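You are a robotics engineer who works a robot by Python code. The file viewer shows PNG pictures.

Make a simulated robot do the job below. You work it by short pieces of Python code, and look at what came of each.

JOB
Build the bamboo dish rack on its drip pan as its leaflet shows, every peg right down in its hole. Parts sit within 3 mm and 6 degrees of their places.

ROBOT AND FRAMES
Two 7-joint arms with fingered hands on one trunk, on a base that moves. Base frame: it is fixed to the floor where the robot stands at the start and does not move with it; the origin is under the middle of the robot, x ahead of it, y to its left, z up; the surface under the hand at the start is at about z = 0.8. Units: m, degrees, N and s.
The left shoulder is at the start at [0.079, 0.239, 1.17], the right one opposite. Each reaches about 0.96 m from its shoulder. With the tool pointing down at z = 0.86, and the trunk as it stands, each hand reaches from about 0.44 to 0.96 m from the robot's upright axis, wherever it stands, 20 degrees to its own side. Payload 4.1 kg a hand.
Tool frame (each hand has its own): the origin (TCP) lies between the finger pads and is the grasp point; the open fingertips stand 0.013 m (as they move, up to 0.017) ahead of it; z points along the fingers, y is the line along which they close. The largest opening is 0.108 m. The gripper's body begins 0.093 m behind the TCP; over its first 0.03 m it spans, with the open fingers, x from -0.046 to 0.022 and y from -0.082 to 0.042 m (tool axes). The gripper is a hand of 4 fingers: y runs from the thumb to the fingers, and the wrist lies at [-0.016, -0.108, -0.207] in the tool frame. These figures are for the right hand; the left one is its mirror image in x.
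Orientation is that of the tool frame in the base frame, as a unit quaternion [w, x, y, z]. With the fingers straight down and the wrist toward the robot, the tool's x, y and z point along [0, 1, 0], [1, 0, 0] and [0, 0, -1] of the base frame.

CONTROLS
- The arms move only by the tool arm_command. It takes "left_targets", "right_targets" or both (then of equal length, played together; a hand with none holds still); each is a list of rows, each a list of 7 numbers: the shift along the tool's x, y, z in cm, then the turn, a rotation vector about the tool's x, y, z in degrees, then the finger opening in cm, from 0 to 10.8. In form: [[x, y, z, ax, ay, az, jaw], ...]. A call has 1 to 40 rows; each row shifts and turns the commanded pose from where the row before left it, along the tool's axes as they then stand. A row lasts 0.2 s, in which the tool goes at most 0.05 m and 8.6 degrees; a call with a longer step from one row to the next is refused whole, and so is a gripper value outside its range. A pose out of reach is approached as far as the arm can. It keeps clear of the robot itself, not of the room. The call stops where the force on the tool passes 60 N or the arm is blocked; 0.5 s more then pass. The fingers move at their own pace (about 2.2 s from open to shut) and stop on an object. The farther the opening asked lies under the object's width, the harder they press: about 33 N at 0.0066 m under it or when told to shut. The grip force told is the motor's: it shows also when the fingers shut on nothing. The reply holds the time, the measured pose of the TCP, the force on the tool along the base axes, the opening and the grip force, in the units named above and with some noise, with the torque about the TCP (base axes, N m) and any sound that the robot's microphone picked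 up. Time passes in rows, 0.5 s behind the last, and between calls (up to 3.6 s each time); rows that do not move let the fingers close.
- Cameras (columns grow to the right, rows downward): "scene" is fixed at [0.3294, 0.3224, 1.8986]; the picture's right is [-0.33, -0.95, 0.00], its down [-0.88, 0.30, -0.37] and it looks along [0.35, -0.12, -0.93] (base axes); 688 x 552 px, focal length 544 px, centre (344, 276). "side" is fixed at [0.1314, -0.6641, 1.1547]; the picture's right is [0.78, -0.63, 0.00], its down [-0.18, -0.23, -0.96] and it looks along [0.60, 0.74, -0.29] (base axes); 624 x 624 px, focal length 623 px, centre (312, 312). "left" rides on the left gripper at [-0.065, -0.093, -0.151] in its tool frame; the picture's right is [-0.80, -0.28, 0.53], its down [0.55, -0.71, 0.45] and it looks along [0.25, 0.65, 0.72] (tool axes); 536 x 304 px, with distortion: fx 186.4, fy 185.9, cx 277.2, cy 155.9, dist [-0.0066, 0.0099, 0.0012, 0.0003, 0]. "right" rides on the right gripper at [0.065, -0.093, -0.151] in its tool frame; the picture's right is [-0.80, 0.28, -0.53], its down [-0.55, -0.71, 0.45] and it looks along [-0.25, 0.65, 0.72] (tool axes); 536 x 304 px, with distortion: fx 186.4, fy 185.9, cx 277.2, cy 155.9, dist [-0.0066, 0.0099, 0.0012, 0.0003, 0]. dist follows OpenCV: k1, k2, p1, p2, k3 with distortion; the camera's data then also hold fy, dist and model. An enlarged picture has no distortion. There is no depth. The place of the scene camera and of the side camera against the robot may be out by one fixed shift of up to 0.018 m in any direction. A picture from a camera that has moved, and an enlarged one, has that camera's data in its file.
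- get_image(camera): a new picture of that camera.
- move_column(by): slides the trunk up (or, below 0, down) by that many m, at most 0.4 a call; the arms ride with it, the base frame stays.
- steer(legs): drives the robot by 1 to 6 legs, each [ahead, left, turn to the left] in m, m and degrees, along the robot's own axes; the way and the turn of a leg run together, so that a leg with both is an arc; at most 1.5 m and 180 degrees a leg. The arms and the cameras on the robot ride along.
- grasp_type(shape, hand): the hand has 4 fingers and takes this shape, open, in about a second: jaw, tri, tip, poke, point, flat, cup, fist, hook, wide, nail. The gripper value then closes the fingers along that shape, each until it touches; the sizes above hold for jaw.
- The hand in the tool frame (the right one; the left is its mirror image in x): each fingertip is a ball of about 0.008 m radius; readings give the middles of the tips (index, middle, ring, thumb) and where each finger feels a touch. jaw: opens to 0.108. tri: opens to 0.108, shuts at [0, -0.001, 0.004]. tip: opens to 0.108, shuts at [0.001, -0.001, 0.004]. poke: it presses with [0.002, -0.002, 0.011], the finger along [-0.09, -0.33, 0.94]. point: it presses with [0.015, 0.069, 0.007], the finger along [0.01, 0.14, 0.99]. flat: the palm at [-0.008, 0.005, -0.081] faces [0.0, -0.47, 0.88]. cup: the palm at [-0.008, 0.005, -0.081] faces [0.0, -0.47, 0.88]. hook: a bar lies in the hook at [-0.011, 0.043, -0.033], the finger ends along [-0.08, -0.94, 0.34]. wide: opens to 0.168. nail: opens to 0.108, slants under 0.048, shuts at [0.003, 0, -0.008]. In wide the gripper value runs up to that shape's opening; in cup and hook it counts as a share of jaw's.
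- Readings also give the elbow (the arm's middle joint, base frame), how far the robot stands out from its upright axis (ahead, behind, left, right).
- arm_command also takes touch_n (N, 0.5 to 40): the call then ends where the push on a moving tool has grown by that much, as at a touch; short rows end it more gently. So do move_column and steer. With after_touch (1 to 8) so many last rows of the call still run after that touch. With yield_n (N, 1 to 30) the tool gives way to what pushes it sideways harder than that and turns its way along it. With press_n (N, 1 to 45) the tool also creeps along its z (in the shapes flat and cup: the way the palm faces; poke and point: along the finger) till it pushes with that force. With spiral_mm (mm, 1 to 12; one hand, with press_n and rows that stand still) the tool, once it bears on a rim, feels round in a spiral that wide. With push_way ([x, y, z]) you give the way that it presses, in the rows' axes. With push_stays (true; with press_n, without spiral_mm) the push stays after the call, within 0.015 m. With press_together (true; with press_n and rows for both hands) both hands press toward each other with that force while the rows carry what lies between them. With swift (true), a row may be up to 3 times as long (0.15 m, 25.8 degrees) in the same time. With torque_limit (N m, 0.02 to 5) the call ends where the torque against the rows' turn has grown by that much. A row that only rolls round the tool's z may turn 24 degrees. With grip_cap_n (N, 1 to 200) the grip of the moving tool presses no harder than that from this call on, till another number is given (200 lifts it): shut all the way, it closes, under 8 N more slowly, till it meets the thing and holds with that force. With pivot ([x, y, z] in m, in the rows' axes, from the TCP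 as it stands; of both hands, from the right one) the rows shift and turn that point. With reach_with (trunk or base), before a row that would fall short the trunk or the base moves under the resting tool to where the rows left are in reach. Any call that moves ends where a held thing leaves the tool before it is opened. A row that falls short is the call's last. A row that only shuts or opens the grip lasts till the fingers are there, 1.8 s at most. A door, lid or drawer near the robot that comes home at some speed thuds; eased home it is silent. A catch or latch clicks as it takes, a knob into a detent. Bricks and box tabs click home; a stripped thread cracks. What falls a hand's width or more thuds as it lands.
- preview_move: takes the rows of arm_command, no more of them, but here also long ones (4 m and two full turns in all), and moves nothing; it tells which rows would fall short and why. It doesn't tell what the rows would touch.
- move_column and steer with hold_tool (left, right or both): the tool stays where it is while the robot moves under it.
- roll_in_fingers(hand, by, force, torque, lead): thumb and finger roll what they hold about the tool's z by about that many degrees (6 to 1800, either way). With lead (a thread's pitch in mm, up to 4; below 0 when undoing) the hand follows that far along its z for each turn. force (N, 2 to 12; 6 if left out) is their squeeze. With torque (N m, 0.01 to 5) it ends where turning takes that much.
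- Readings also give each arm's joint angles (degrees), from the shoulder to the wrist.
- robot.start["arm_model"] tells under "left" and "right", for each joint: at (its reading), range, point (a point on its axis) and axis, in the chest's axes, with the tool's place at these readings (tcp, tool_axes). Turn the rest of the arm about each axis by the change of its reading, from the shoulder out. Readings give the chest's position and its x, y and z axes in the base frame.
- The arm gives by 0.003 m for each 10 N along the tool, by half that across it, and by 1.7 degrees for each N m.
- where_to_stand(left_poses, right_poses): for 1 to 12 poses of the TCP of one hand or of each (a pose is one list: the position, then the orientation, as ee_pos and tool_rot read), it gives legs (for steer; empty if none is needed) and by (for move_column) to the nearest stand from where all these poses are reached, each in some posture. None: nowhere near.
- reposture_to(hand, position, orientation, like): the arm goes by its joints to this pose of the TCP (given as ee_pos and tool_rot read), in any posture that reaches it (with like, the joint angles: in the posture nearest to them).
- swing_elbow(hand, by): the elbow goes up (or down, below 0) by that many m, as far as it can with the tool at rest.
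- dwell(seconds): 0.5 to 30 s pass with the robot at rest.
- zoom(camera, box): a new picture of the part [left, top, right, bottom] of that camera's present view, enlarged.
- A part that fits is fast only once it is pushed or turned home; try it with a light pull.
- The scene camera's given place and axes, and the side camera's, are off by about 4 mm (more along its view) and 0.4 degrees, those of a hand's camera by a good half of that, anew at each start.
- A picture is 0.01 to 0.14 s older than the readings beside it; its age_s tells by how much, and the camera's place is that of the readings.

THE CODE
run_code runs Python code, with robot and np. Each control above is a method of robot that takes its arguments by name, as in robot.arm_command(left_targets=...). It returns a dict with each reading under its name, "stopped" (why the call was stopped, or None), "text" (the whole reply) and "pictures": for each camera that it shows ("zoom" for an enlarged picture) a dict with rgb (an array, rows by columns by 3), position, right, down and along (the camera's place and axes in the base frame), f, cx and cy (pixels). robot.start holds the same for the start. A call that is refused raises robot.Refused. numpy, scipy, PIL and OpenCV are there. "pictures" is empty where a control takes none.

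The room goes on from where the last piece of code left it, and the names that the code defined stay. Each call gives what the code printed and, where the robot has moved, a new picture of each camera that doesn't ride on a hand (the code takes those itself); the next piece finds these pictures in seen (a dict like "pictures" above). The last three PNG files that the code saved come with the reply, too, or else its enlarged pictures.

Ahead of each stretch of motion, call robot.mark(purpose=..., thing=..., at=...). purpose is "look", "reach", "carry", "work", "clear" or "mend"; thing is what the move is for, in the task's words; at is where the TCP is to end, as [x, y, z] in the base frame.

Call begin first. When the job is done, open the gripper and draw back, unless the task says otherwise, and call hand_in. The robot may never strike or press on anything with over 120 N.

Request:
begin()

```text
The code runs in /workdir/runs/start0.
time: 0.0
left_ee_pos: [0.5363, 0.4096, 1.0576]
left_tool_rot: [0.0, 0.707, 0.707, 0.0]
left_contact_force: [0.2, -0.6, 0.3]
left_wrist_torque: [0.01, 0.03, -0.01]
left_gripper_width: 0.1075
left_finger_force: 0.1
left_shape: jaw
left_fingertips: [[-0.0091, 0.0608, 0.004], [0.0097, 0.062, 0.0048], [0.0285, 0.0618, 0.0005], [0.0069, -0.0609, 0.0028]]
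left_joint angles: [23.5, 66.9, 4.3, 133.0, 63.7, -99.1, 43.5]
left_elbow: [0.203, 0.5792, 1.0525]
right_ee_pos: [0.5605, -0.0327, 1.1089]
right_tool_rot: [-0.001, 0.707, 0.707, -0.001]
right_contact_force: [-0.1, -0.2, -0.4]
right_wrist_torque: [-0.02, 0.03, 0.01]
right_gripper_width: 0.1078
right_finger_force: 0.0
right_shape: jaw
right_fingertips: [[0.0091, 0.0609, 0.0034], [-0.0094, 0.0617, 0.0039], [-0.0275, 0.0624, -0.0007], [-0.0067, -0.0606, 0.0013]]
right_joint angles: [94.4, 47.3, -60.1, 108.3, -109.9, 95.6, -102.0]
right_elbow: [0.4335, -0.3786, 1.2774]
trunk travel left (down, up): [-0.675, 0.265]
robot x, y, heading: [-0.0014, -0.0015, -0.0]
stands out: [0.643, 0.289, 0.668, 0.447]
chest position: [0.0039, 0.0021, 1.1676]
chest axes: [[1.0, 0.0, -0.0038], [0.0, 1.0, -0.0013], [0.0038, 0.0013, 1.0]]
at 0 s; pictures: scene, side
```

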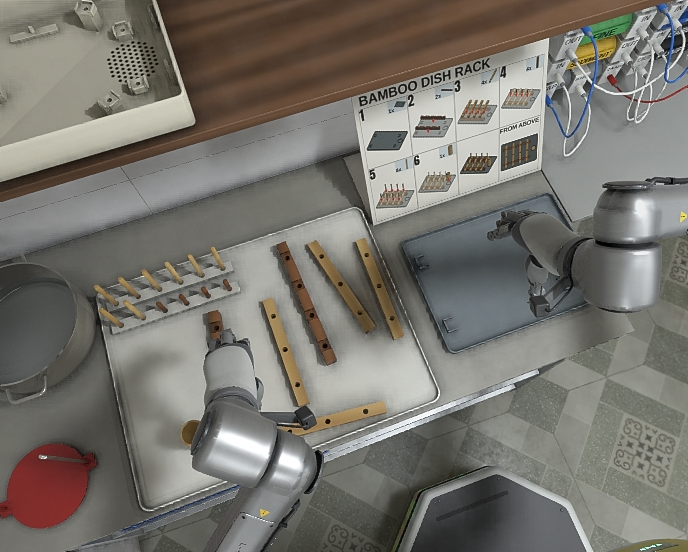

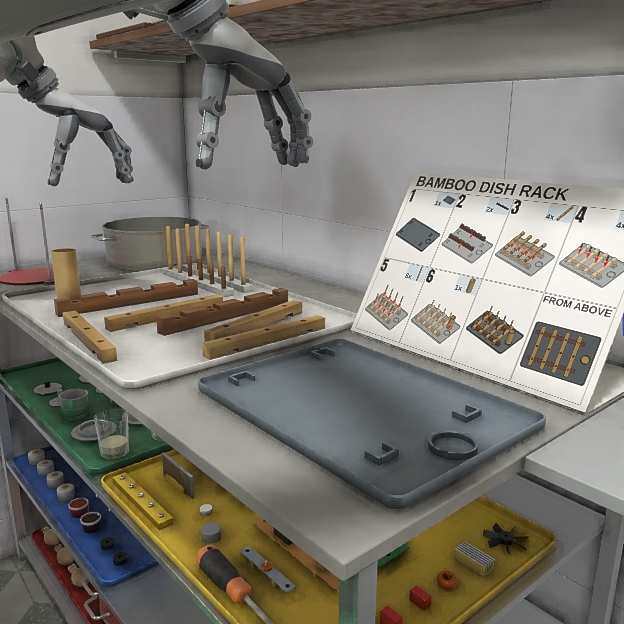

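```python
from PIL import Image
def sv(p,name):
    Image.fromarray(p['rgb']).save(name)
def zm(cam,box,name):
    r=robot.zoom(camera=cam,box=box); p=r['pictures']['zoom']; sv(p,name); return p
p=zm('side',[345,160,624,420],'a.png'); print(p['rgb'].shape, {k:v for k,v in p.items() if k!='rgb'})
p=zm('scene',[345,35,555,230],'b.png')
print(robot.start.keys())
```

```text
(624, 624, 3) {'position': array([ 0.1314, -0.6641,  1.1547]), 'right': array([ 0.7768, -0.6298,  0.    ]), 'down': array([-0.1845, -0.2276, -0.9561]), 'along': array([ 0.6021,  0.7427, -0.293 ]), 'f': 1392.8, 'cx': -73.8, 'cy': 361.2, 'age_s': 0.038}
dict_keys(['stopped', 'text', 'time', 'left_ee_pos', 'left_tool_rot', 'left_contact_force', 'left_wrist_torque', 'left_gripper_width', 'left_finger_force', 'left_shape', 'left_fingertips', 'left_joint angles', 'left_elbow', 'right_ee_pos', 'right_tool_rot', 'right_contact_force', 'right_wrist_torque', 'right_gripper_width', 'right_finger_force', 'right_shape', 'right_fingertips', 'right_joint angles', 'right_elbow', 'trunk travel left (down, up)', 'robot x, y, heading', 'stands out', 'chest position', 'chest axes', 'pictures', 'arm_model'])
at 0 s; pictures: a.png, b.png
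```

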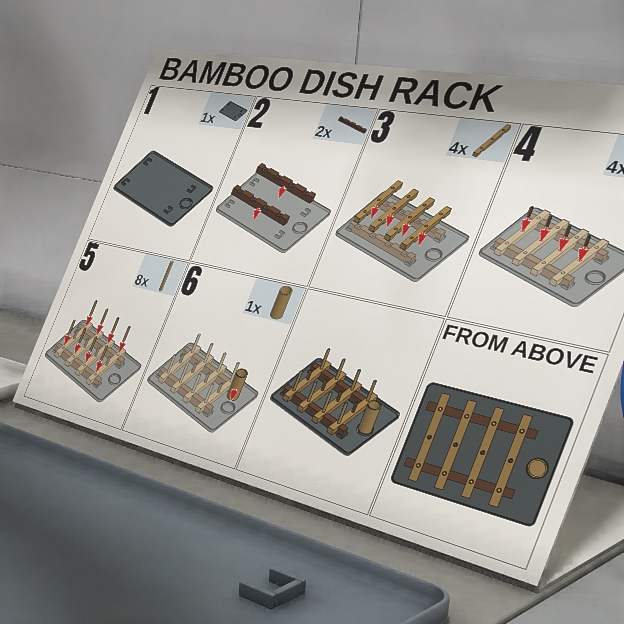

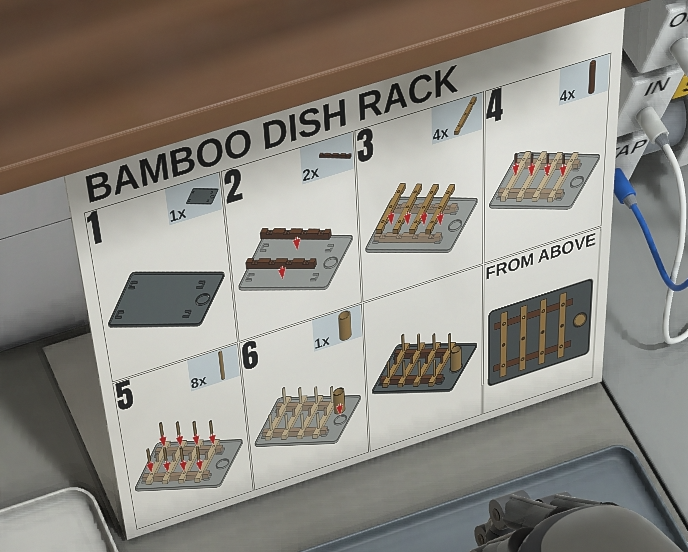

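```python
p=zm('side',[435,200,539,304],'a.png')
p=zm('side',[520,210,624,314],'b.png')
p=zm('side',[510,295,614,399],'c.png')
```

```text
at 0 s; pictures: a.png, b.png, c.png
```

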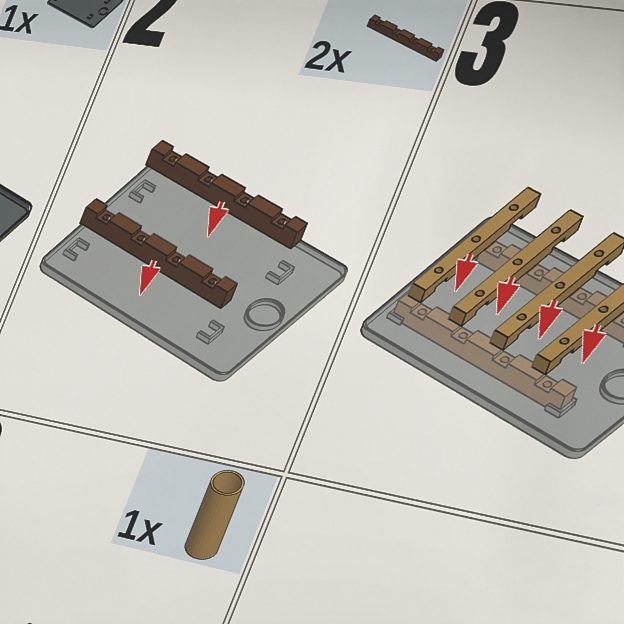

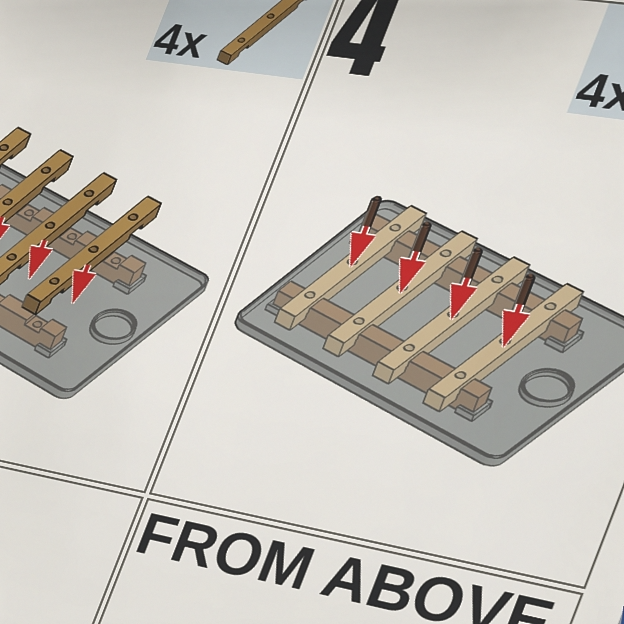

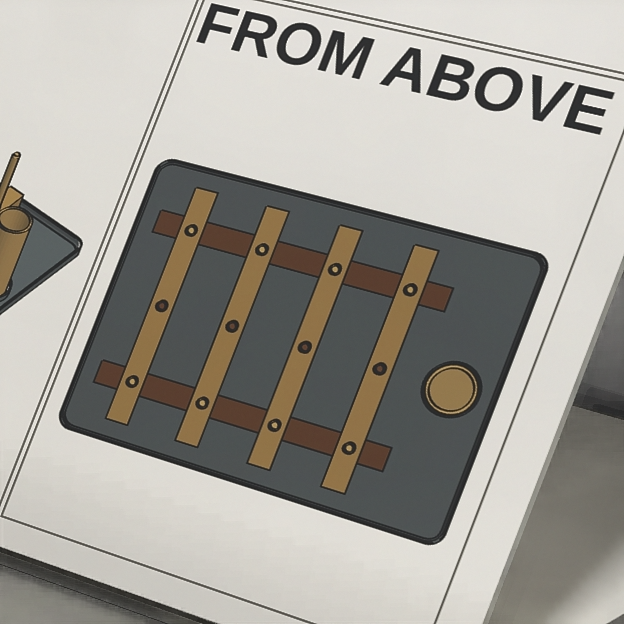

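```python
p=zm('side',[355,255,459,359],'a.png')
p=zm('side',[435,270,539,374],'b.png')
p=zm('scene',[455,55,555,135],'c.png')
```

```text
at 0 s; pictures: a.png, b.png, c.png
```

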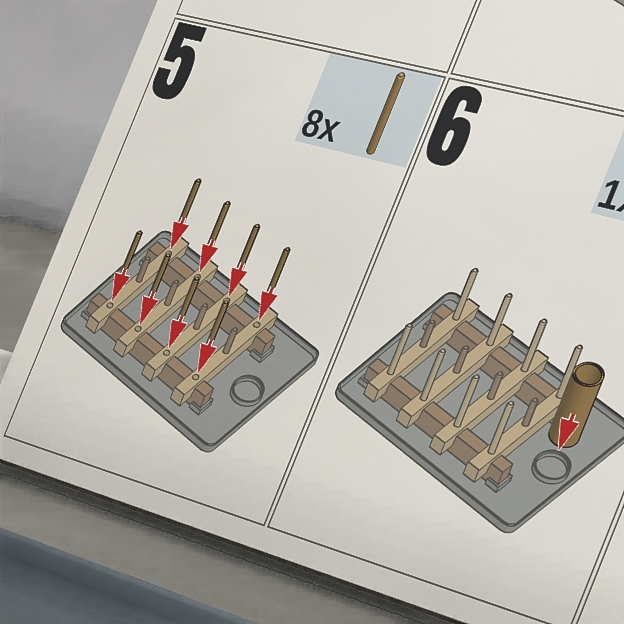

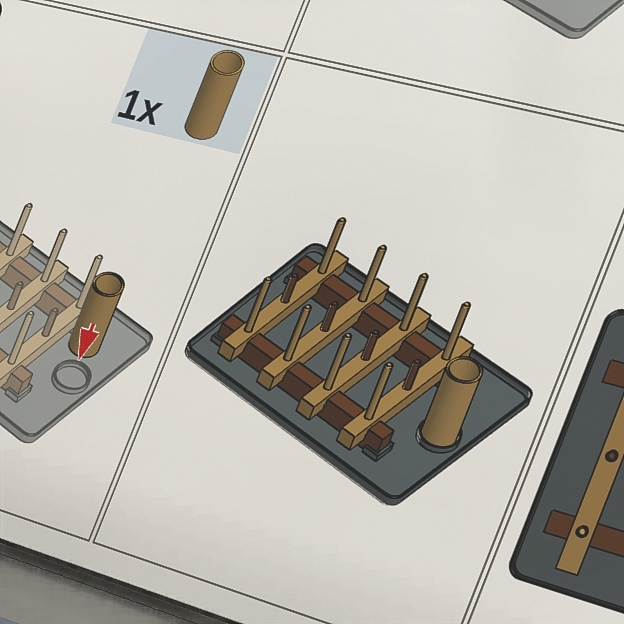

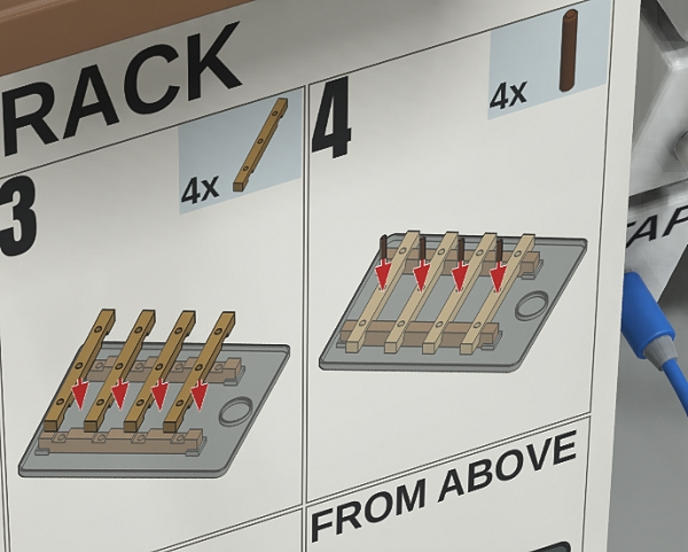

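```python
p=zm('side',[30,200,200,370],'a.png')
p=zm('side',[150,210,335,395],'b.png')
p=zm('side',[185,300,560,530],'c.png')
```

```text
at 0 s; pictures: a.png, b.png, c.png
```

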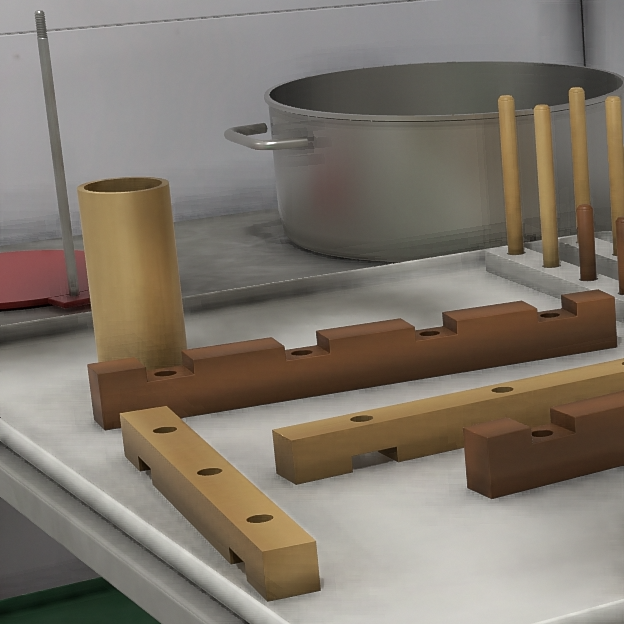

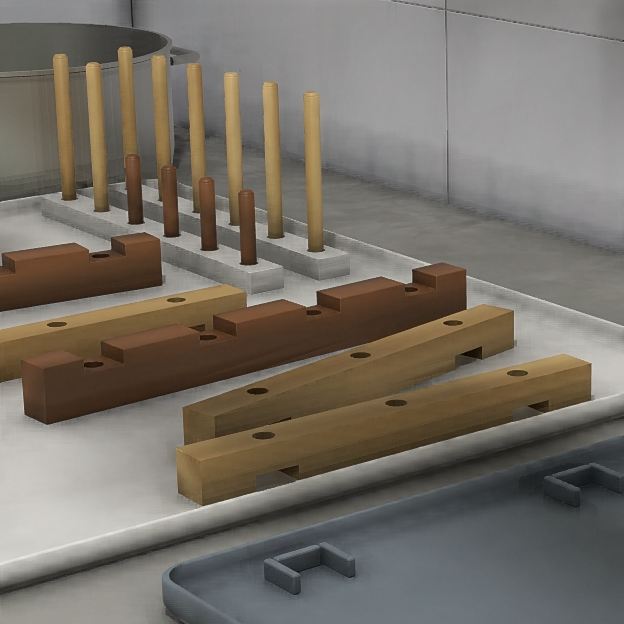

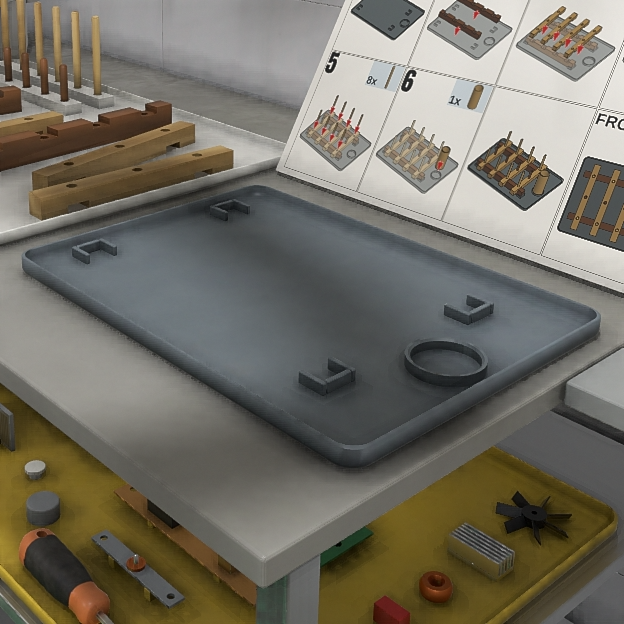

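```python
p=zm('scene',[245,225,425,385],'a.png')
p=zm('scene',[85,235,250,365],'b.png')
p=zm('scene',[390,180,610,365],'c.png')
```

```text
at 0 s; pictures: a.png, b.png, c.png
```

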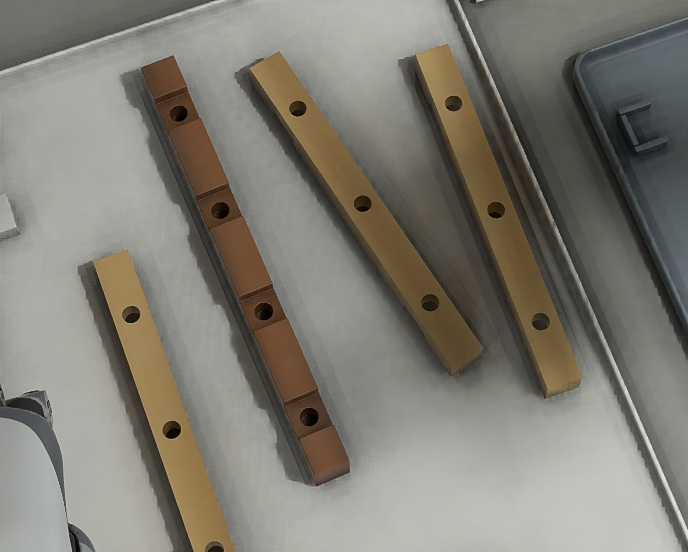

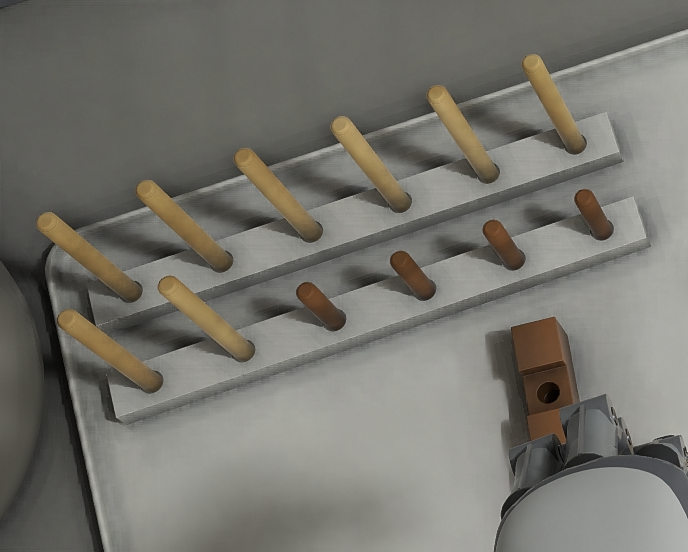

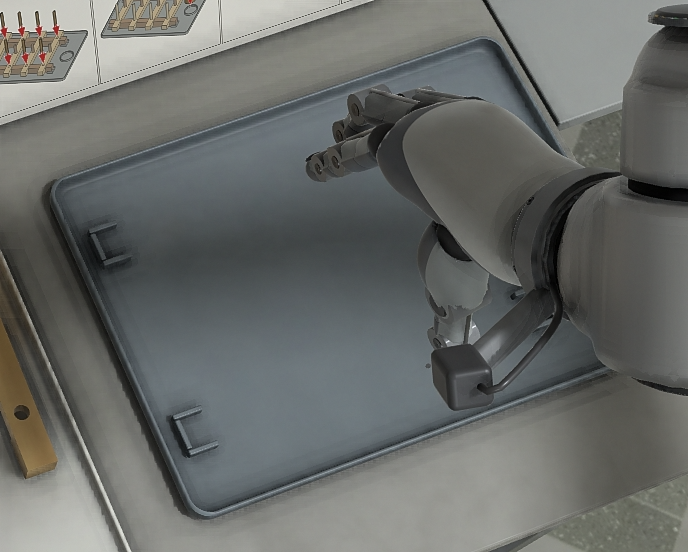

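```python
import cv2
L0=robot.get_image(camera='left')['pictures']['left']; R0=robot.get_image(camera='right')['pictures']['right']
def svs(p,name,k=2):
    Image.fromarray(p['rgb']).resize((p['rgb'].shape[1]*k,p['rgb'].shape[0]*k),Image.LANCZOS).save(name)
svs(L0,'a.png'); svs(R0,'b.png')
print({k:v for k,v in L0.items() if k!='rgb'})
print({k:v for k,v in R0.items() if k!='rgb'})
for c in ['scene','side']: print({k:v for k,v in robot.start['pictures'][c].items() if k!='rgb'})
print(robot.start['arm_model'])
```

```text
{'position': array([0.4443, 0.3454, 1.2085]), 'right': array([-0.2828, -0.7983, -0.5317]), 'down': array([-0.7064,  0.5483, -0.4475]), 'along': array([ 0.6488,  0.249 , -0.7191]), 'f': 186.4, 'cx': 277.2, 'cy': 155.9, 'fy': 185.9, 'dist': array([-0.0066,  0.0099,  0.0012,  0.0003,  0.    ]), 'model': 'radial', 'age_s': 0.044}
{'position': array([0.4682, 0.0319, 1.2624]), 'right': array([ 0.2831, -0.7971,  0.5335]), 'down': array([-0.7064, -0.5495, -0.4462]), 'along': array([ 0.6487, -0.2505, -0.7186]), 'f': 186.4, 'cx': 277.2, 'cy': 155.9, 'fy': 185.9, 'dist': array([-0.0066,  0.0099,  0.0012,  0.0003,  0.    ]), 'model': 'radial', 'age_s': 0.03}
{'position': array([0.3294, 0.3224, 1.8986]), 'right': array([-0.3253, -0.9456,  0.    ]), 'down': array([-0.8768,  0.3016, -0.3745]), 'along': array([ 0.3542, -0.1218, -0.9272]), 'f': 543.9, 'cx': 344.0, 'cy': 276.0, 'age_s': 0.027}
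{'position': array([ 0.1314, -0.6641,  1.1547]), 'right': array([ 0.7768, -0.6298,  0.    ]), 'down': array([-0.1845, -0.2276, -0.9561]), 'along': array([ 0.6021,  0.7427, -0.293 ]), 'f': 622.7, 'cx': 312.0, 'cy': 312.0, 'age_s': 0.038}
{'left': {'at': [23.5, 66.92, 4.32, 132.98, 63.66, -99.06, 43.5], 'range': [[-66.0, 170.0], [-23.0, 147.0], [-147.0, 147.0], [2.0, 144.0], [-164.0, 164.0], [-115.0, 115.0], [-172.0, 172.0]], 'point': [[0.0656, 0.1641, 0.0008], [0.0743, 0.2372, 0.0026], [0.104, 0.3411, -0.0363], [0.2015, 0.5808, -0.1129], [0.2767, 0.5279, -0.0521], [0.4189, 0.4224, 0.1006], [0.4522, 0.4225, 0.0569]], 'axis': [[0.0011, -0.9549, -0.2968], [0.9156, -0.1184, 0.3843], [-0.259, -0.9046, 0.3386], [0.3756, -0.4173, -0.8275], [-0.4744, 0.6805, -0.5585], [-0.5468, -0.7249, -0.4188], [-0.6066, -0.0018, 0.795]], 'slides': [False, False, False, False, False, False, False], 'tcp': [0.5283, 0.4066, -0.1057], 'tool_axes': [[-0.0006, 1.0, 0.0018], [1.0, 0.0006, 0.006], [0.006, 0.0018, -1.0]]}, 'right': {'at': [94.36, 47.29, -60.15, 108.28, -109.93, 95.64, -102.0], 'range': [[-66.0, 170.0], [-23.0, 147.0], [-147.0, 147.0], [2.0, 144.0], [-164.0, 164.0], [-115.0, 115.0], [-172.0, 172.0]], 'point': [[0.0656, -0.1672, 0.0003], [0.0872, -0.2339, 0.0227], [0.1862, -0.2867, 0.0472], [0.4297, -0.3825, 0.1135], [0.4704, -0.2848, 0.1444], [0.4432, -0.0528, 0.1518], [0.4766, -0.0527, 0.1081]], 'axis': [[-0.0011, -0.9557, 0.2943], [0.0796, -0.2934, -0.9527], [0.8619, -0.4599, 0.2136], [-0.3183, -0.1627, 0.9339], [0.1045, 0.9731, 0.2051], [-0.7773, 0.2086, -0.5935], [0.6071, 0.0012, -0.7946]], 'slides': [False, False, False, False, False, False, False], 'tcp': [0.5528, -0.0362, -0.0544], 'tool_axes': [[-0.0002, 1.0, 0.0014], [1.0, 0.0002, 0.0066], [0.0066, 0.0014, -1.0]]}}
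at 0 s; pictures: a.png, b.png
```

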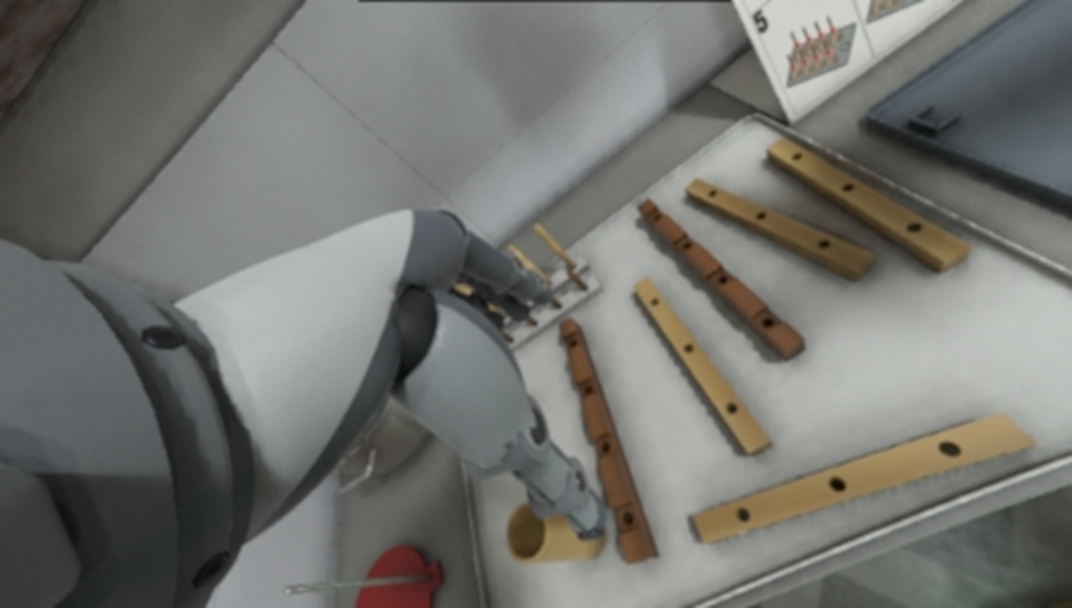

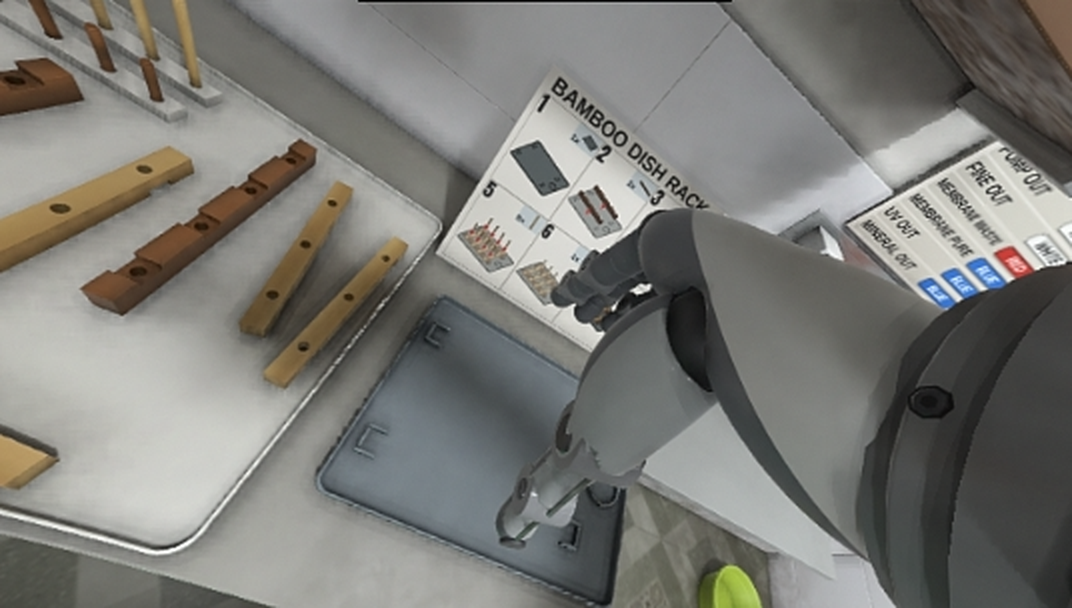

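```python
from scipy.spatial.transform import Rotation as Rot
from PIL import ImageDraw
np.set_printoptions(precision=4,suppress=True,linewidth=160)
def ray(p,u,v):
    f=p['f']; fy=p.get('fy',f)
    x=(u-p['cx'])/f; y=(v-p['cy'])/fy
    if 'dist' in p and p['dist'] is not None:
        K=np.array([[f,0,p['cx']],[0,fy,p['cy']],[0,0,1]])
        x,y=cv2.undistortPoints(np.array([[[u,v]]],float),K,np.array(p['dist'],float))[0,0]
    d=np.array(p['right'])*x+np.array(p['down'])*y+np.array(p['along'])
    return np.array(p['position'],float),d/np.linalg.norm(d)
def onz(p,u,v,z):
    o,d=ray(p,u,v); return o+d*(z-o[2])/d[2]
def proj(p,X):
    X=np.atleast_2d(X)-np.array(p['position'])
    x=X@np.array(p['right']); y=X@np.array(p['down']); z=X@np.array(p['along'])
    x=x/z;y=y/z
    if 'dist' in p and p['dist'] is not None:
        k1,k2,p1,p2,k3=p['dist']; r2=x*x+y*y; s=1+k1*r2+k2*r2*r2
        x,y=x*s+2*p1*x*y+p2*(r2+2*x*x), y*s+p1*(r2+2*y*y)+2*p2*x*y
    return np.stack([x*p['f']+p['cx'],y*p.get('fy',p['f'])+p['cy']],1)
def tri(rays):
    A=np.zeros((3,3));b=np.zeros(3)
    for o,d in rays:
        M=np.eye(3)-np.outer(d,d);A+=M;b+=M@o
    X=np.linalg.solve(A,b)
    return X,[np.linalg.norm(np.cross(X-o,d)) for o,d in rays]
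def zoom(cam,box):
    return robot.zoom(camera=cam,box=[int(round(b)) for b in box])['pictures']['zoom']
Z={}
Z['L1']=zoom('left',[310,50,500,190])
Z['L2']=zoom('left',[230,140,420,290])
Z['R1']=zoom('right',[20,55,230,205])
for k,n in zip(['L1','L2','R1'],'abc'):
    print(k,Z[k]['rgb'].shape,{a:b for a,b in Z[k].items() if a!='rgb'}); svs(Z[k],n+'.png')
```

```text
L1 (306, 536, 3) {'position': array([0.4443, 0.3454, 1.2085]), 'right': array([-0.2828, -0.7983, -0.5317]), 'down': array([-0.7064,  0.5483, -0.4475]), 'along': array([ 0.6488,  0.249 , -0.7191]), 'f': 406.0, 'cx': -7.8, 'cy': 231.8, 'age_s': 0.044}
L2 (306, 536, 3) {'position': array([0.4443, 0.3454, 1.2085]), 'right': array([-0.2828, -0.7983, -0.5317]), 'down': array([-0.7064,  0.5483, -0.4475]), 'along': array([ 0.6488,  0.249 , -0.7191]), 'f': 380.1, 'cx': 170.5, 'cy': 32.6, 'age_s': 0.044}
R1 (306, 536, 3) {'position': array([0.4682, 0.0319, 1.2624]), 'right': array([ 0.2831, -0.7971,  0.5335]), 'down': array([-0.7064, -0.5495, -0.4462]), 'along': array([ 0.6487, -0.2505, -0.7186]), 'f': 378.8, 'cx': 556.2, 'cy': 206.2, 'age_s': 0.03}
at 0 s; pictures: a.png, b.png, c.png
```

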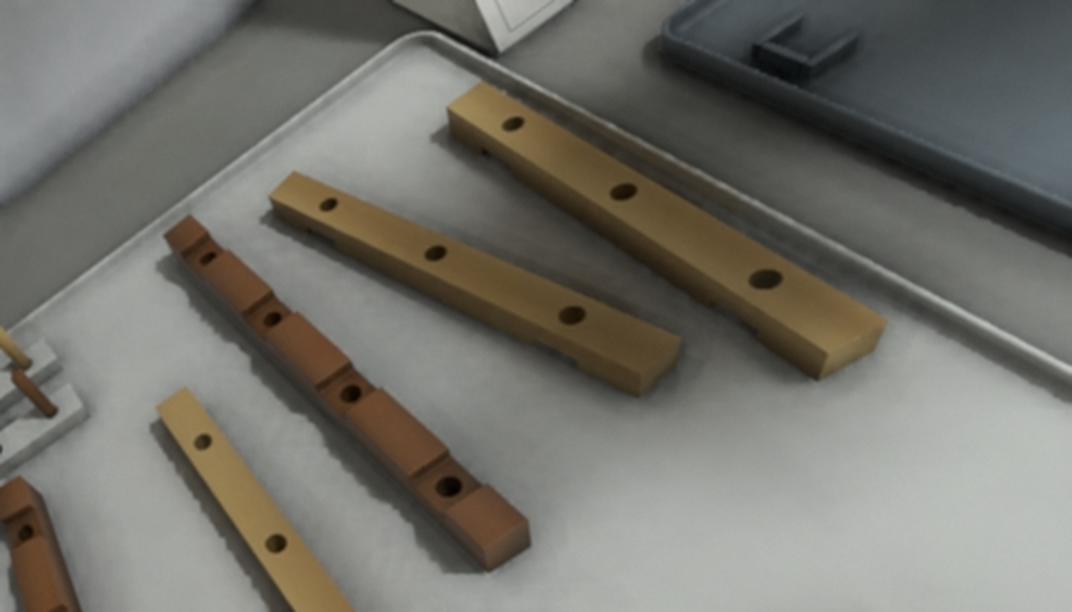

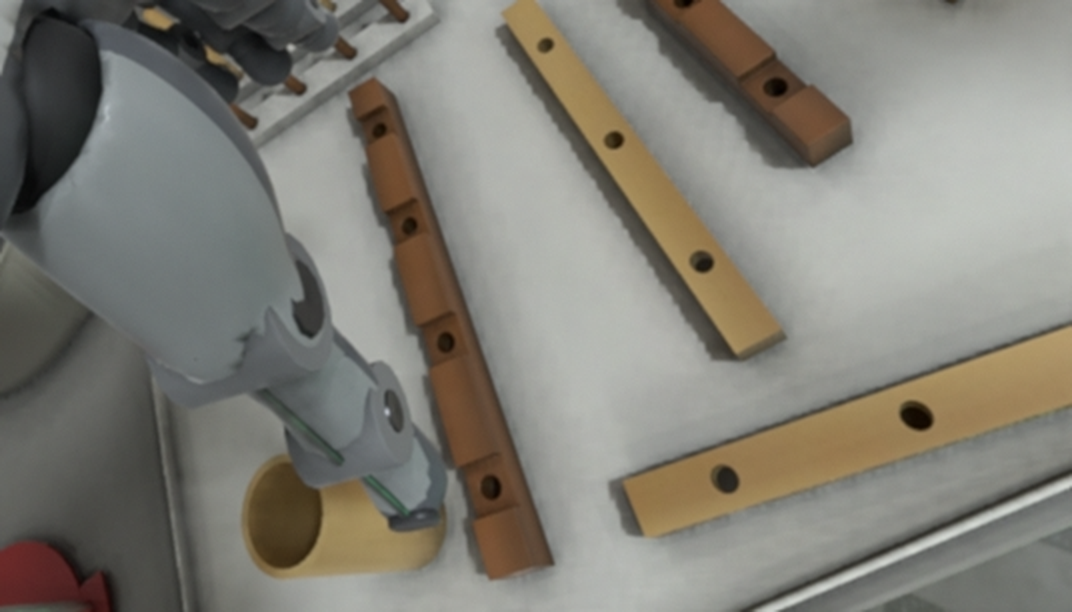

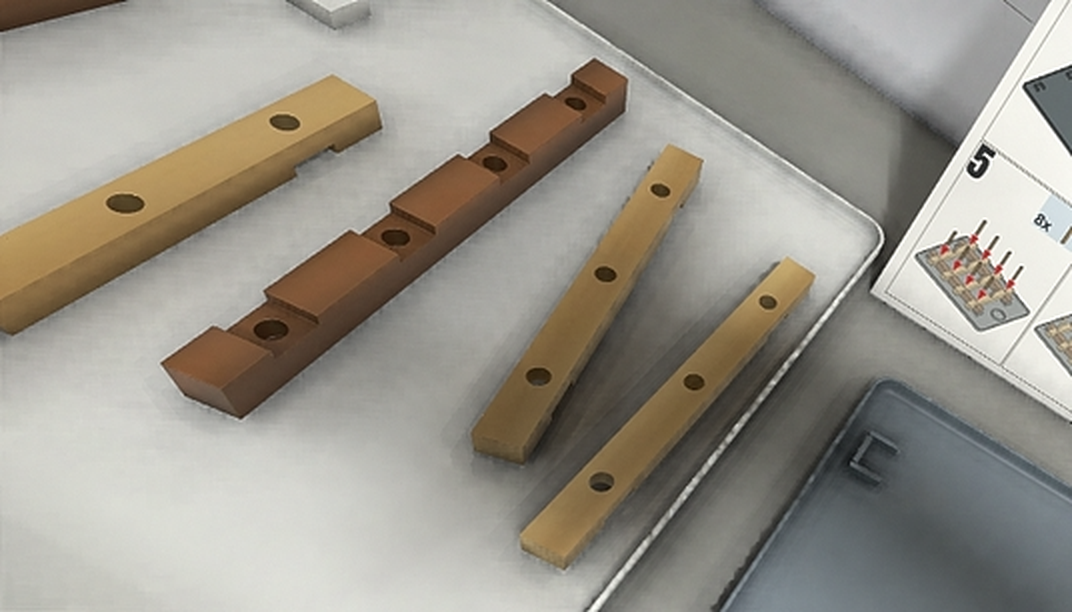

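```python
Z['S1']=zoom('scene',[245,225,425,385]); Z['D1']=zoom('side',[30,200,200,370]); Z['D2']=zoom('side',[150,210,335,395])
obs={}
def add(key,k,**pts):
    for n,(u,v) in pts.items(): obs.setdefault(n,[]).append((key,u/k,v/k))
add('L1',2,S1_2=(513,124),S1_1=(623,191),S1_0=(765,279),S2_2=(329,205),S2_1=(435,253),S2_0=(572,315),RB3=(208,258),RB2=(273,319),RB1=(350,393),RB0=(449,487),S3_2=(203,442),S3_1=(276,543))
add('L2',2,RA3=(379,130),RA2=(409,225),RA1=(446,342),RA0=(491,487),S3_0=(702,262),S4_0=(725,479),S4_1=(917,416))
add('R1',2,S1_2=(767,302),S1_1=(694,382),S1_0=(602,482),S2_2=(660,190),S2_1=(605,274),S2_0=(539,377),RB3=(575,104),RB2=(495,163),RB1=(395,237),RB0=(270,330),S3_2=(285,122),S3_1=(125,203))
add('S1',1,S1_2=(453,103),S1_1=(496,210),S1_0=(541,321),S2_2=(297,108),S2_1=(362,204),S2_0=(430,302),RB3=(179,113),RB2=(220,210),RB1=(264,311),RB0=(309,416),S3_2=(131,314),S3_1=(172,430))
add('D1',1,RA0=(165,373),RA1=(302,352),RA2=(429,333),RA3=(549,315),S4_0=(165,430),S4_1=(209,472),S4_2=(260,518),S3_0=(361,419),S3_1=(502,389),RB0=(542,434))
add('D2',1,S1_0=(264,436),S1_1=(396,403),S1_2=(517,373),S2_0=(258,391),S2_1=(360,355),S2_2=(453,323),RB1=(208,338),RB2=(314,313),RB3=(411,290),S3_2=(177,300))
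P0={}
for n,o in obs.items():
    if len(o)>1:
        X,res=tri([ray(Z[k],u,v) for k,u,v in o]); P0[n]=X
        print(n,X,[(k,round(r*1000,1)) for (k,_,_),r in zip(o,res)])
```

```text
S1_2 [0.7648 0.1272 0.8324] [('L1', np.float64(6.3)), ('R1', np.float64(3.3)), ('S1', np.float64(6.7)), ('D2', np.float64(9.3))]
S1_1 [0.6908 0.1266 0.8321] [('L1', np.float64(7.6)), ('R1', np.float64(3.9)), ('S1', np.float64(6.4)), ('D2', np.float64(10.1))]
S1_0 [0.6169 0.1259 0.8311] [('L1', np.float64(8.4)), ('R1', np.float64(4.1)), ('S1', np.float64(6.6)), ('D2', np.float64(10.8))]
S2_2 [0.7922 0.2185 0.8329] [('L1', np.float64(5.3)), ('R1', np.float64(3.6)), ('S1', np.float64(5.6)), ('D2', np.float64(9.3))]
S2_1 [0.7202 0.2012 0.8328] [('L1', np.float64(6.9)), ('R1', np.float64(4.1)), ('S1', np.float64(5.4)), ('D2', np.float64(9.9))]
S2_0 [0.6486 0.1834 0.8319] [('L1', np.float64(7.8)), ('R1', np.float64(4.3)), ('S1', np.float64(5.7)), ('D2', np.float64(10.5))]
RB3 [0.8127 0.2879 0.8329] [('L1', np.float64(5.3)), ('R1', np.float64(3.2)), ('S1', np.float64(5.0)), ('D2', np.float64(8.6))]
RB2 [0.744  0.2828 0.8328] [('L1', np.float64(5.6)), ('R1', np.float64(3.8)), ('S1', np.float64(4.3)), ('D2', np.float64(9.3))]
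RB1 [0.675  0.2777 0.8326] [('L1', np.float64(7.4)), ('R1', np.float64(4.0)), ('S1', np.float64(4.7)), ('D2', np.float64(10.3))]
RB0 [0.606  0.2725 0.8318] [('L1', np.float64(8.1)), ('R1', np.float64(4.1)), ('S1', np.float64(4.8)), ('D1', np.float64(11.0))]
S3_2 [0.6981 0.3515 0.8332] [('L1', np.float64(6.4)), ('R1', np.float64(4.3)), ('S1', np.float64(3.5)), ('D2', np.float64(10.3))]
S3_1 [0.6238 0.349  0.8331] [('L1', np.float64(8.1)), ('R1', np.float64(4.7)), ('S1', np.float64(3.4)), ('D1', np.float64(11.2))]
RA3 [0.7075 0.468  0.8355] [('L2', np.float64(8.5)), ('D1', np.float64(8.5))]
RA2 [0.6401 0.4739 0.8348] [('L2', np.float64(9.5)), ('D1', np.float64(9.5))]
RA1 [0.5725 0.4802 0.8334] [('L2', np.float64(10.1)), ('D1', np.float64(10.1))]
RA0 [0.5043 0.4874 0.8312] [('L2', np.float64(11.1)), ('D1', np.float64(11.1))]
S3_0 [0.5494 0.3522 0.8319] [('L2', np.float64(9.7)), ('D1', np.float64(9.7))]
S4_0 [0.4712 0.3926 0.8302] [('L2', np.float64(10.8)), ('D1', np.float64(10.8))]
S4_1 [0.4651 0.3191 0.83  ] [('L2', np.float64(10.5)), ('D1', np.float64(10.5))]
at 0 s; pictures: 021_zoom.png, 022_zoom.png, 023_zoom.png
```

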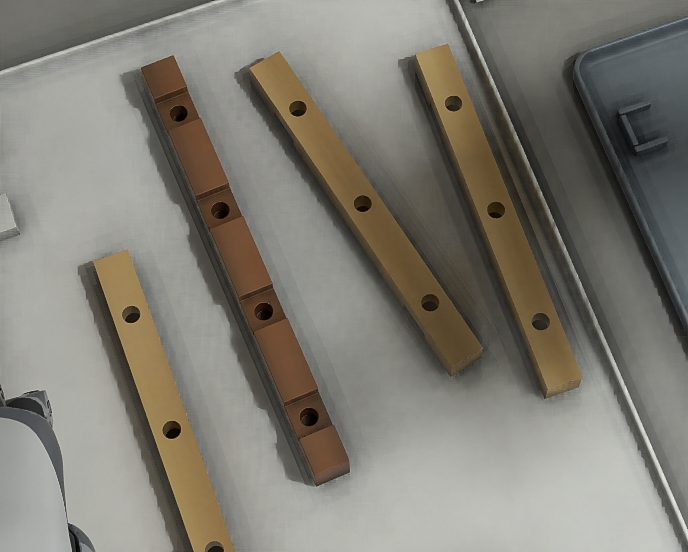

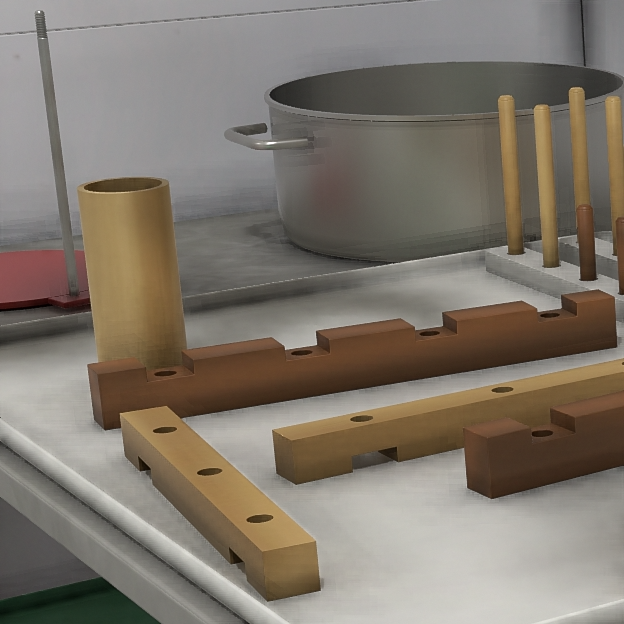

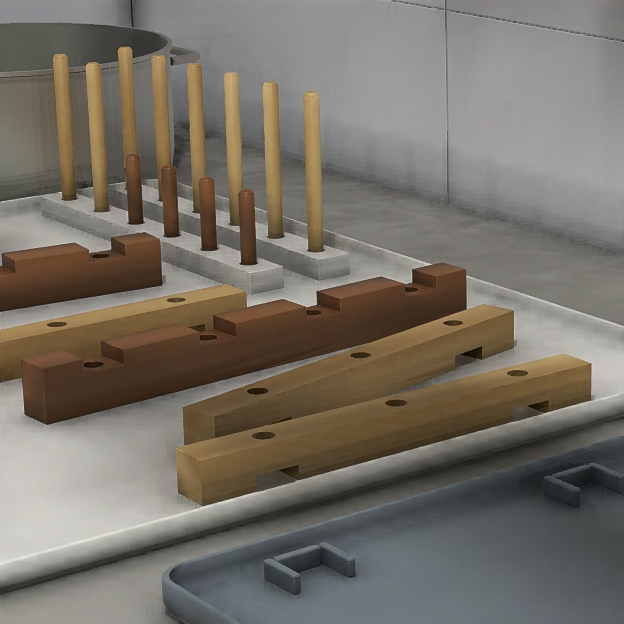

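```python
from scipy.ndimage import map_coordinates, gaussian_filter
from scipy.optimize import least_squares
SZ={'scene':(688,552),'side':(624,624),'left':(536,304),'right':(536,304)}
BASE={'scene':robot.start['pictures']['scene'],'side':robot.start['pictures']['side'],'left':L0,'right':R0}
def zoom_uv(cam,u,v,k=6):
    W,H=SZ[cam]; w=W/k;h=H/k
    l=min(max(u-w/2,0),W-w); t=min(max(v-h/2,0),H-h)
    return zoom(cam,[l,t,l+w,t+h])
def zoom_ray(cam,o,d,k=6,base=None):
    b=dict(base or BASE[cam]); 
    u,v=proj(b,o+d)[0]
    return zoom_uv(cam,u,v,k)
def fit_circle(p,X0,r,sign=1,span=0.45,iters=3):
    # horizontal circle at X0's height; edge dark->light outward (sign=1). returns centre on that plane, radius, rms
    g=gaussian_filter(p['rgb'].astype(float).sum(2),0.8)
    X=np.array(X0,float); ang=np.linspace(0,2*np.pi,48,endpoint=False)
    for it in range(iters):
        rr=r*np.linspace(1-span,1+span,41); pts=[];w=[]
        for a in ang:
            Q=X+np.outer(rr,[np.cos(a),np.sin(a),0]); uv=proj(p,Q)
            s=map_coordinates(g,[uv[:,1]-0.5,uv[:,0]-0.5],order=1,mode='nearest')
            ds=sign*np.gradient(s); i=np.argmax(ds[1:-1])+1
            den=ds[i-1]-2*ds[i]+ds[i+1]; off=0.5*(ds[i-1]-ds[i+1])/den if den<0 else 0
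            rad=rr[i]+np.clip(off,-1,1)*(rr[1]-rr[0]); pts.append(X[:2]+rad*np.array([np.cos(a),np.sin(a)]))
        pts=np.array(pts)
        s=least_squares(lambda q:(np.linalg.norm(pts-q[:2],axis=1)-q[2])*1000,[X[0],X[1],r],loss='soft_l1',f_scale=0.15,x_scale=1e-3)
        X[:2]=s.x[:2]; r=s.x[2]; span=max(span*0.7,0.25)
    return X,r,np.median(np.abs(s.fun))
def crop(p,u,v,h=40,k=2,circ=None):
    im=Image.fromarray(p['rgb']).crop((int(u)-h,int(v)-h,int(u)+h,int(v)+h)).resize((2*h*k,2*h*k),Image.BICUBIC)
    d=ImageDraw.Draw(im)
    if circ is not None:
        for a,b in circ: d.point(((a-int(u)+h)*k,(b-int(v)+h)*k),fill=(0,255,0))
    return im
def circ3(X,r,n=60):
    a=np.linspace(0,2*np.pi,n); return X+r*np.stack([np.cos(a),np.sin(a),0*a],1)
def sheet(ims,cols,name):
    w,h=ims[0].size; rows=(len(ims)+cols-1)//cols
    S=Image.new('RGB',(w*cols,h*rows))
    for i,im in enumerate(ims): S.paste(im,((i%cols)*w,(i//cols)*h))
    S.save(name)
CAM={'L':'left','R':'right','S':'scene','D':'side'}
add('L2',2); obs['S4_2'].append(('L0',950/2,449/2)); Z['L0']=L0
Z['S0']=BASE['scene']; obs['S4_2'].append(('S0',366,411)); obs['S4_1'].append(('S0',328,421)); obs['S3_0'].append(('S0',296,384.5)); obs['RA3'].append(('S0',216,324))
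Z['R0']=R0; obs['RA3'].append(('R0',14/2,79/2))
OB=[] ; ims=[]
for n,o in obs.items():
    for key,u,v in o:
        cam=CAM[key[0]]; o_,d_=ray(Z[key],u,v)
        p=zoom_ray(cam,o_,d_)
        X0=o_+d_*(0.833-o_[2])/d_[2]
        X,r,e=fit_circle(p,X0,0.0055)
        uv=proj(p,X)[0]
        OB.append(dict(n=n,cam=cam,p={k:v for k,v in p.items() if k!='rgb'},uv=uv,r=r,e=e))
        im=crop(p,*uv,h=32,k=2,circ=proj(p,circ3(X,r))); ImageDraw.Draw(im).text((2,2),f'{n} {cam[:2]} {r*1000:.1f} {e:.2f}',fill=(255,255,255)); ims.append(im)
sheet(ims,10,'a.png')
```

```text
at 0 s; pictures: a.png
```

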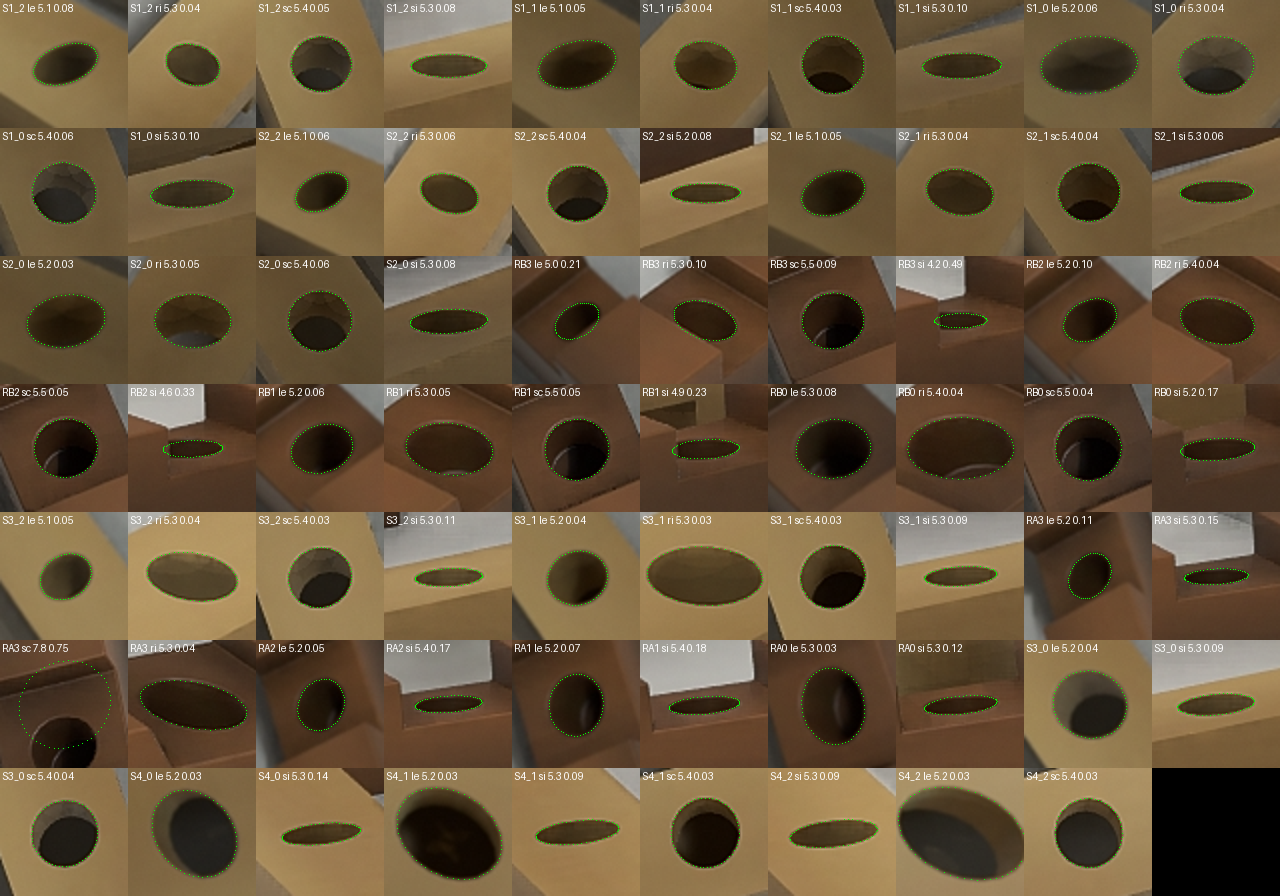

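```python
OB=[o for o in OB if o['e']<0.2]
CAMS=['scene','side','left','right']
def axes(p): return np.stack([p['right'],p['down'],p['along']],1).astype(float)
def corr(p,q):
    # q: translation (camera axes) and rotvec (camera axes)
    A=axes(p); U,_,Vt=np.linalg.svd(A); A=U@Vt
    B=A@Rot.from_rotvec(q[3:6]).as_matrix()
    r=dict(p); r['position']=np.array(p['position'])+A@q[:3]; r['right'],r['down'],r['along']=B.T
    return r
def bundle(OB,P0,extra=None,verbose=True):
    names=sorted({o['n'] for o in OB}); names=[n for n in names if sum(o['n']==n for o in OB)>1]
    O=[o for o in OB if o['n'] in names]
    def unpack(x):
        sh=x[:3]; Q={}
        for i,c in enumerate(CAMS):
            q=x[3+6*i:9+6*i].copy()
            if c in('scene','side'): q[:3]+=axes(BASE[c]).T@sh
            Q[c]=q
        return Q,{n:x[27+3*i:30+3*i] for i,n in enumerate(names)}
    def res(x):
        Q,P=unpack(x); r=[x[:3]/0.010]
        for i,c in enumerate(CAMS):
            s=1 if c in('scene','side') else 0.55
            r.append(x[3+6*i:6+6*i]/(np.array([0.0025,0.0025,0.004])*s)); r.append(x[6+6*i:9+6*i]/np.radians(0.3*s))
        for o in O:
            p=corr(o['p'],Q[o['cam']]); r.append((proj(p,P[o['n']])[0]-o['uv'])/o.get('s',0.7))
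        if extra: r.append(extra(Q,P))
        return np.concatenate(r)
    x0=np.concatenate([np.zeros(27)]+[P0[n] if n in P0 else tri([ray(o['p'],*o['uv']) for o in O if o['n']==n])[0] for n in names])
    s=least_squares(res,x0,x_scale=1e-3,loss='soft_l1',f_scale=2)
    Q,P=unpack(s.x)
    if verbose:
        print('shift',s.x[:3]*1000)
        for i,c in enumerate(CAMS): print(c,s.x[3+6*i:6+6*i]*1000,np.degrees(s.x[6+6*i:9+6*i]))
        rr=s.fun[27:27+2*len(O)].reshape(-1,2); print('rms',np.sqrt((rr**2).mean()))
        for o,r in zip(O,rr):
            if np.linalg.norm(r)>2.5: print('  big',o['n'],o['cam'],r)
        C=np.linalg.inv(s.jac.T@s.jac); print('sd of first point mm',np.sqrt(np.diag(C)[27:30])*1000)
    return Q,P
Q,P=bundle(OB,P0)
for n in P: print(n,P[n])
for a,b in [('S1_0','S1_2'),('S2_0','S2_2'),('S3_0','S3_2'),('S4_0','S4_2'),('RA0','RA3'),('RB0','RB3')]: print(a,b,np.linalg.norm(P[a]-P[b]))
```

```text
shift [13.952  -0.5937 -4.9441]
scene [-1.1531  1.1904  0.2875] [-0.3249 -0.0913  0.148 ]
side [ 2.0962 -0.1453 -0.8693] [ 0.0654  0.1792 -0.084 ]
left [ 0.7798  0.2991 -4.1853] [-0.0959  0.0361 -0.0975]
right [-0.4434 -1.0659  1.6732] [-0.0405  0.0824  0.3601]
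rms 0.12582136041127842
sd of first point mm [1.8507 1.7775 2.7197]
RA0 [0.5124 0.4858 0.826 ]
RA1 [0.5822 0.4803 0.8261]
RA2 [0.6519 0.4747 0.8262]
RA3 [0.7215 0.4691 0.8262]
RB0 [0.6141 0.2727 0.8262]
RB1 [0.6839 0.278  0.8262]
RB2 [0.7536 0.2832 0.8263]
RB3 [0.8234 0.2885 0.8263]
S1_0 [0.624  0.1247 0.8264]
S1_1 [0.699  0.125  0.8264]
S1_2 [0.7739 0.1252 0.8264]
S2_0 [0.6565 0.1826 0.8264]
S2_1 [0.7295 0.2001 0.8264]
S2_2 [0.8024 0.2176 0.8264]
S3_0 [0.5581 0.3479 0.8263]
S3_1 [0.633  0.3505 0.8262]
S3_2 [0.7079 0.353  0.8263]
S4_0 [0.4785 0.3887 0.8262]
S4_1 [0.4722 0.3139 0.8263]
S4_2 [0.4661 0.2392 0.8262]
S1_0 S1_2 0.14989206901714225
S2_0 S2_2 0.14995646781132654
S3_0 S3_2 0.14993229565194693
S4_0 S4_2 0.1500170906214121
RA0 RA3 0.20978934320913423
RB0 RB3 0.20985903350878302
at 0 s; pictures: none, as the robot has not moved
```

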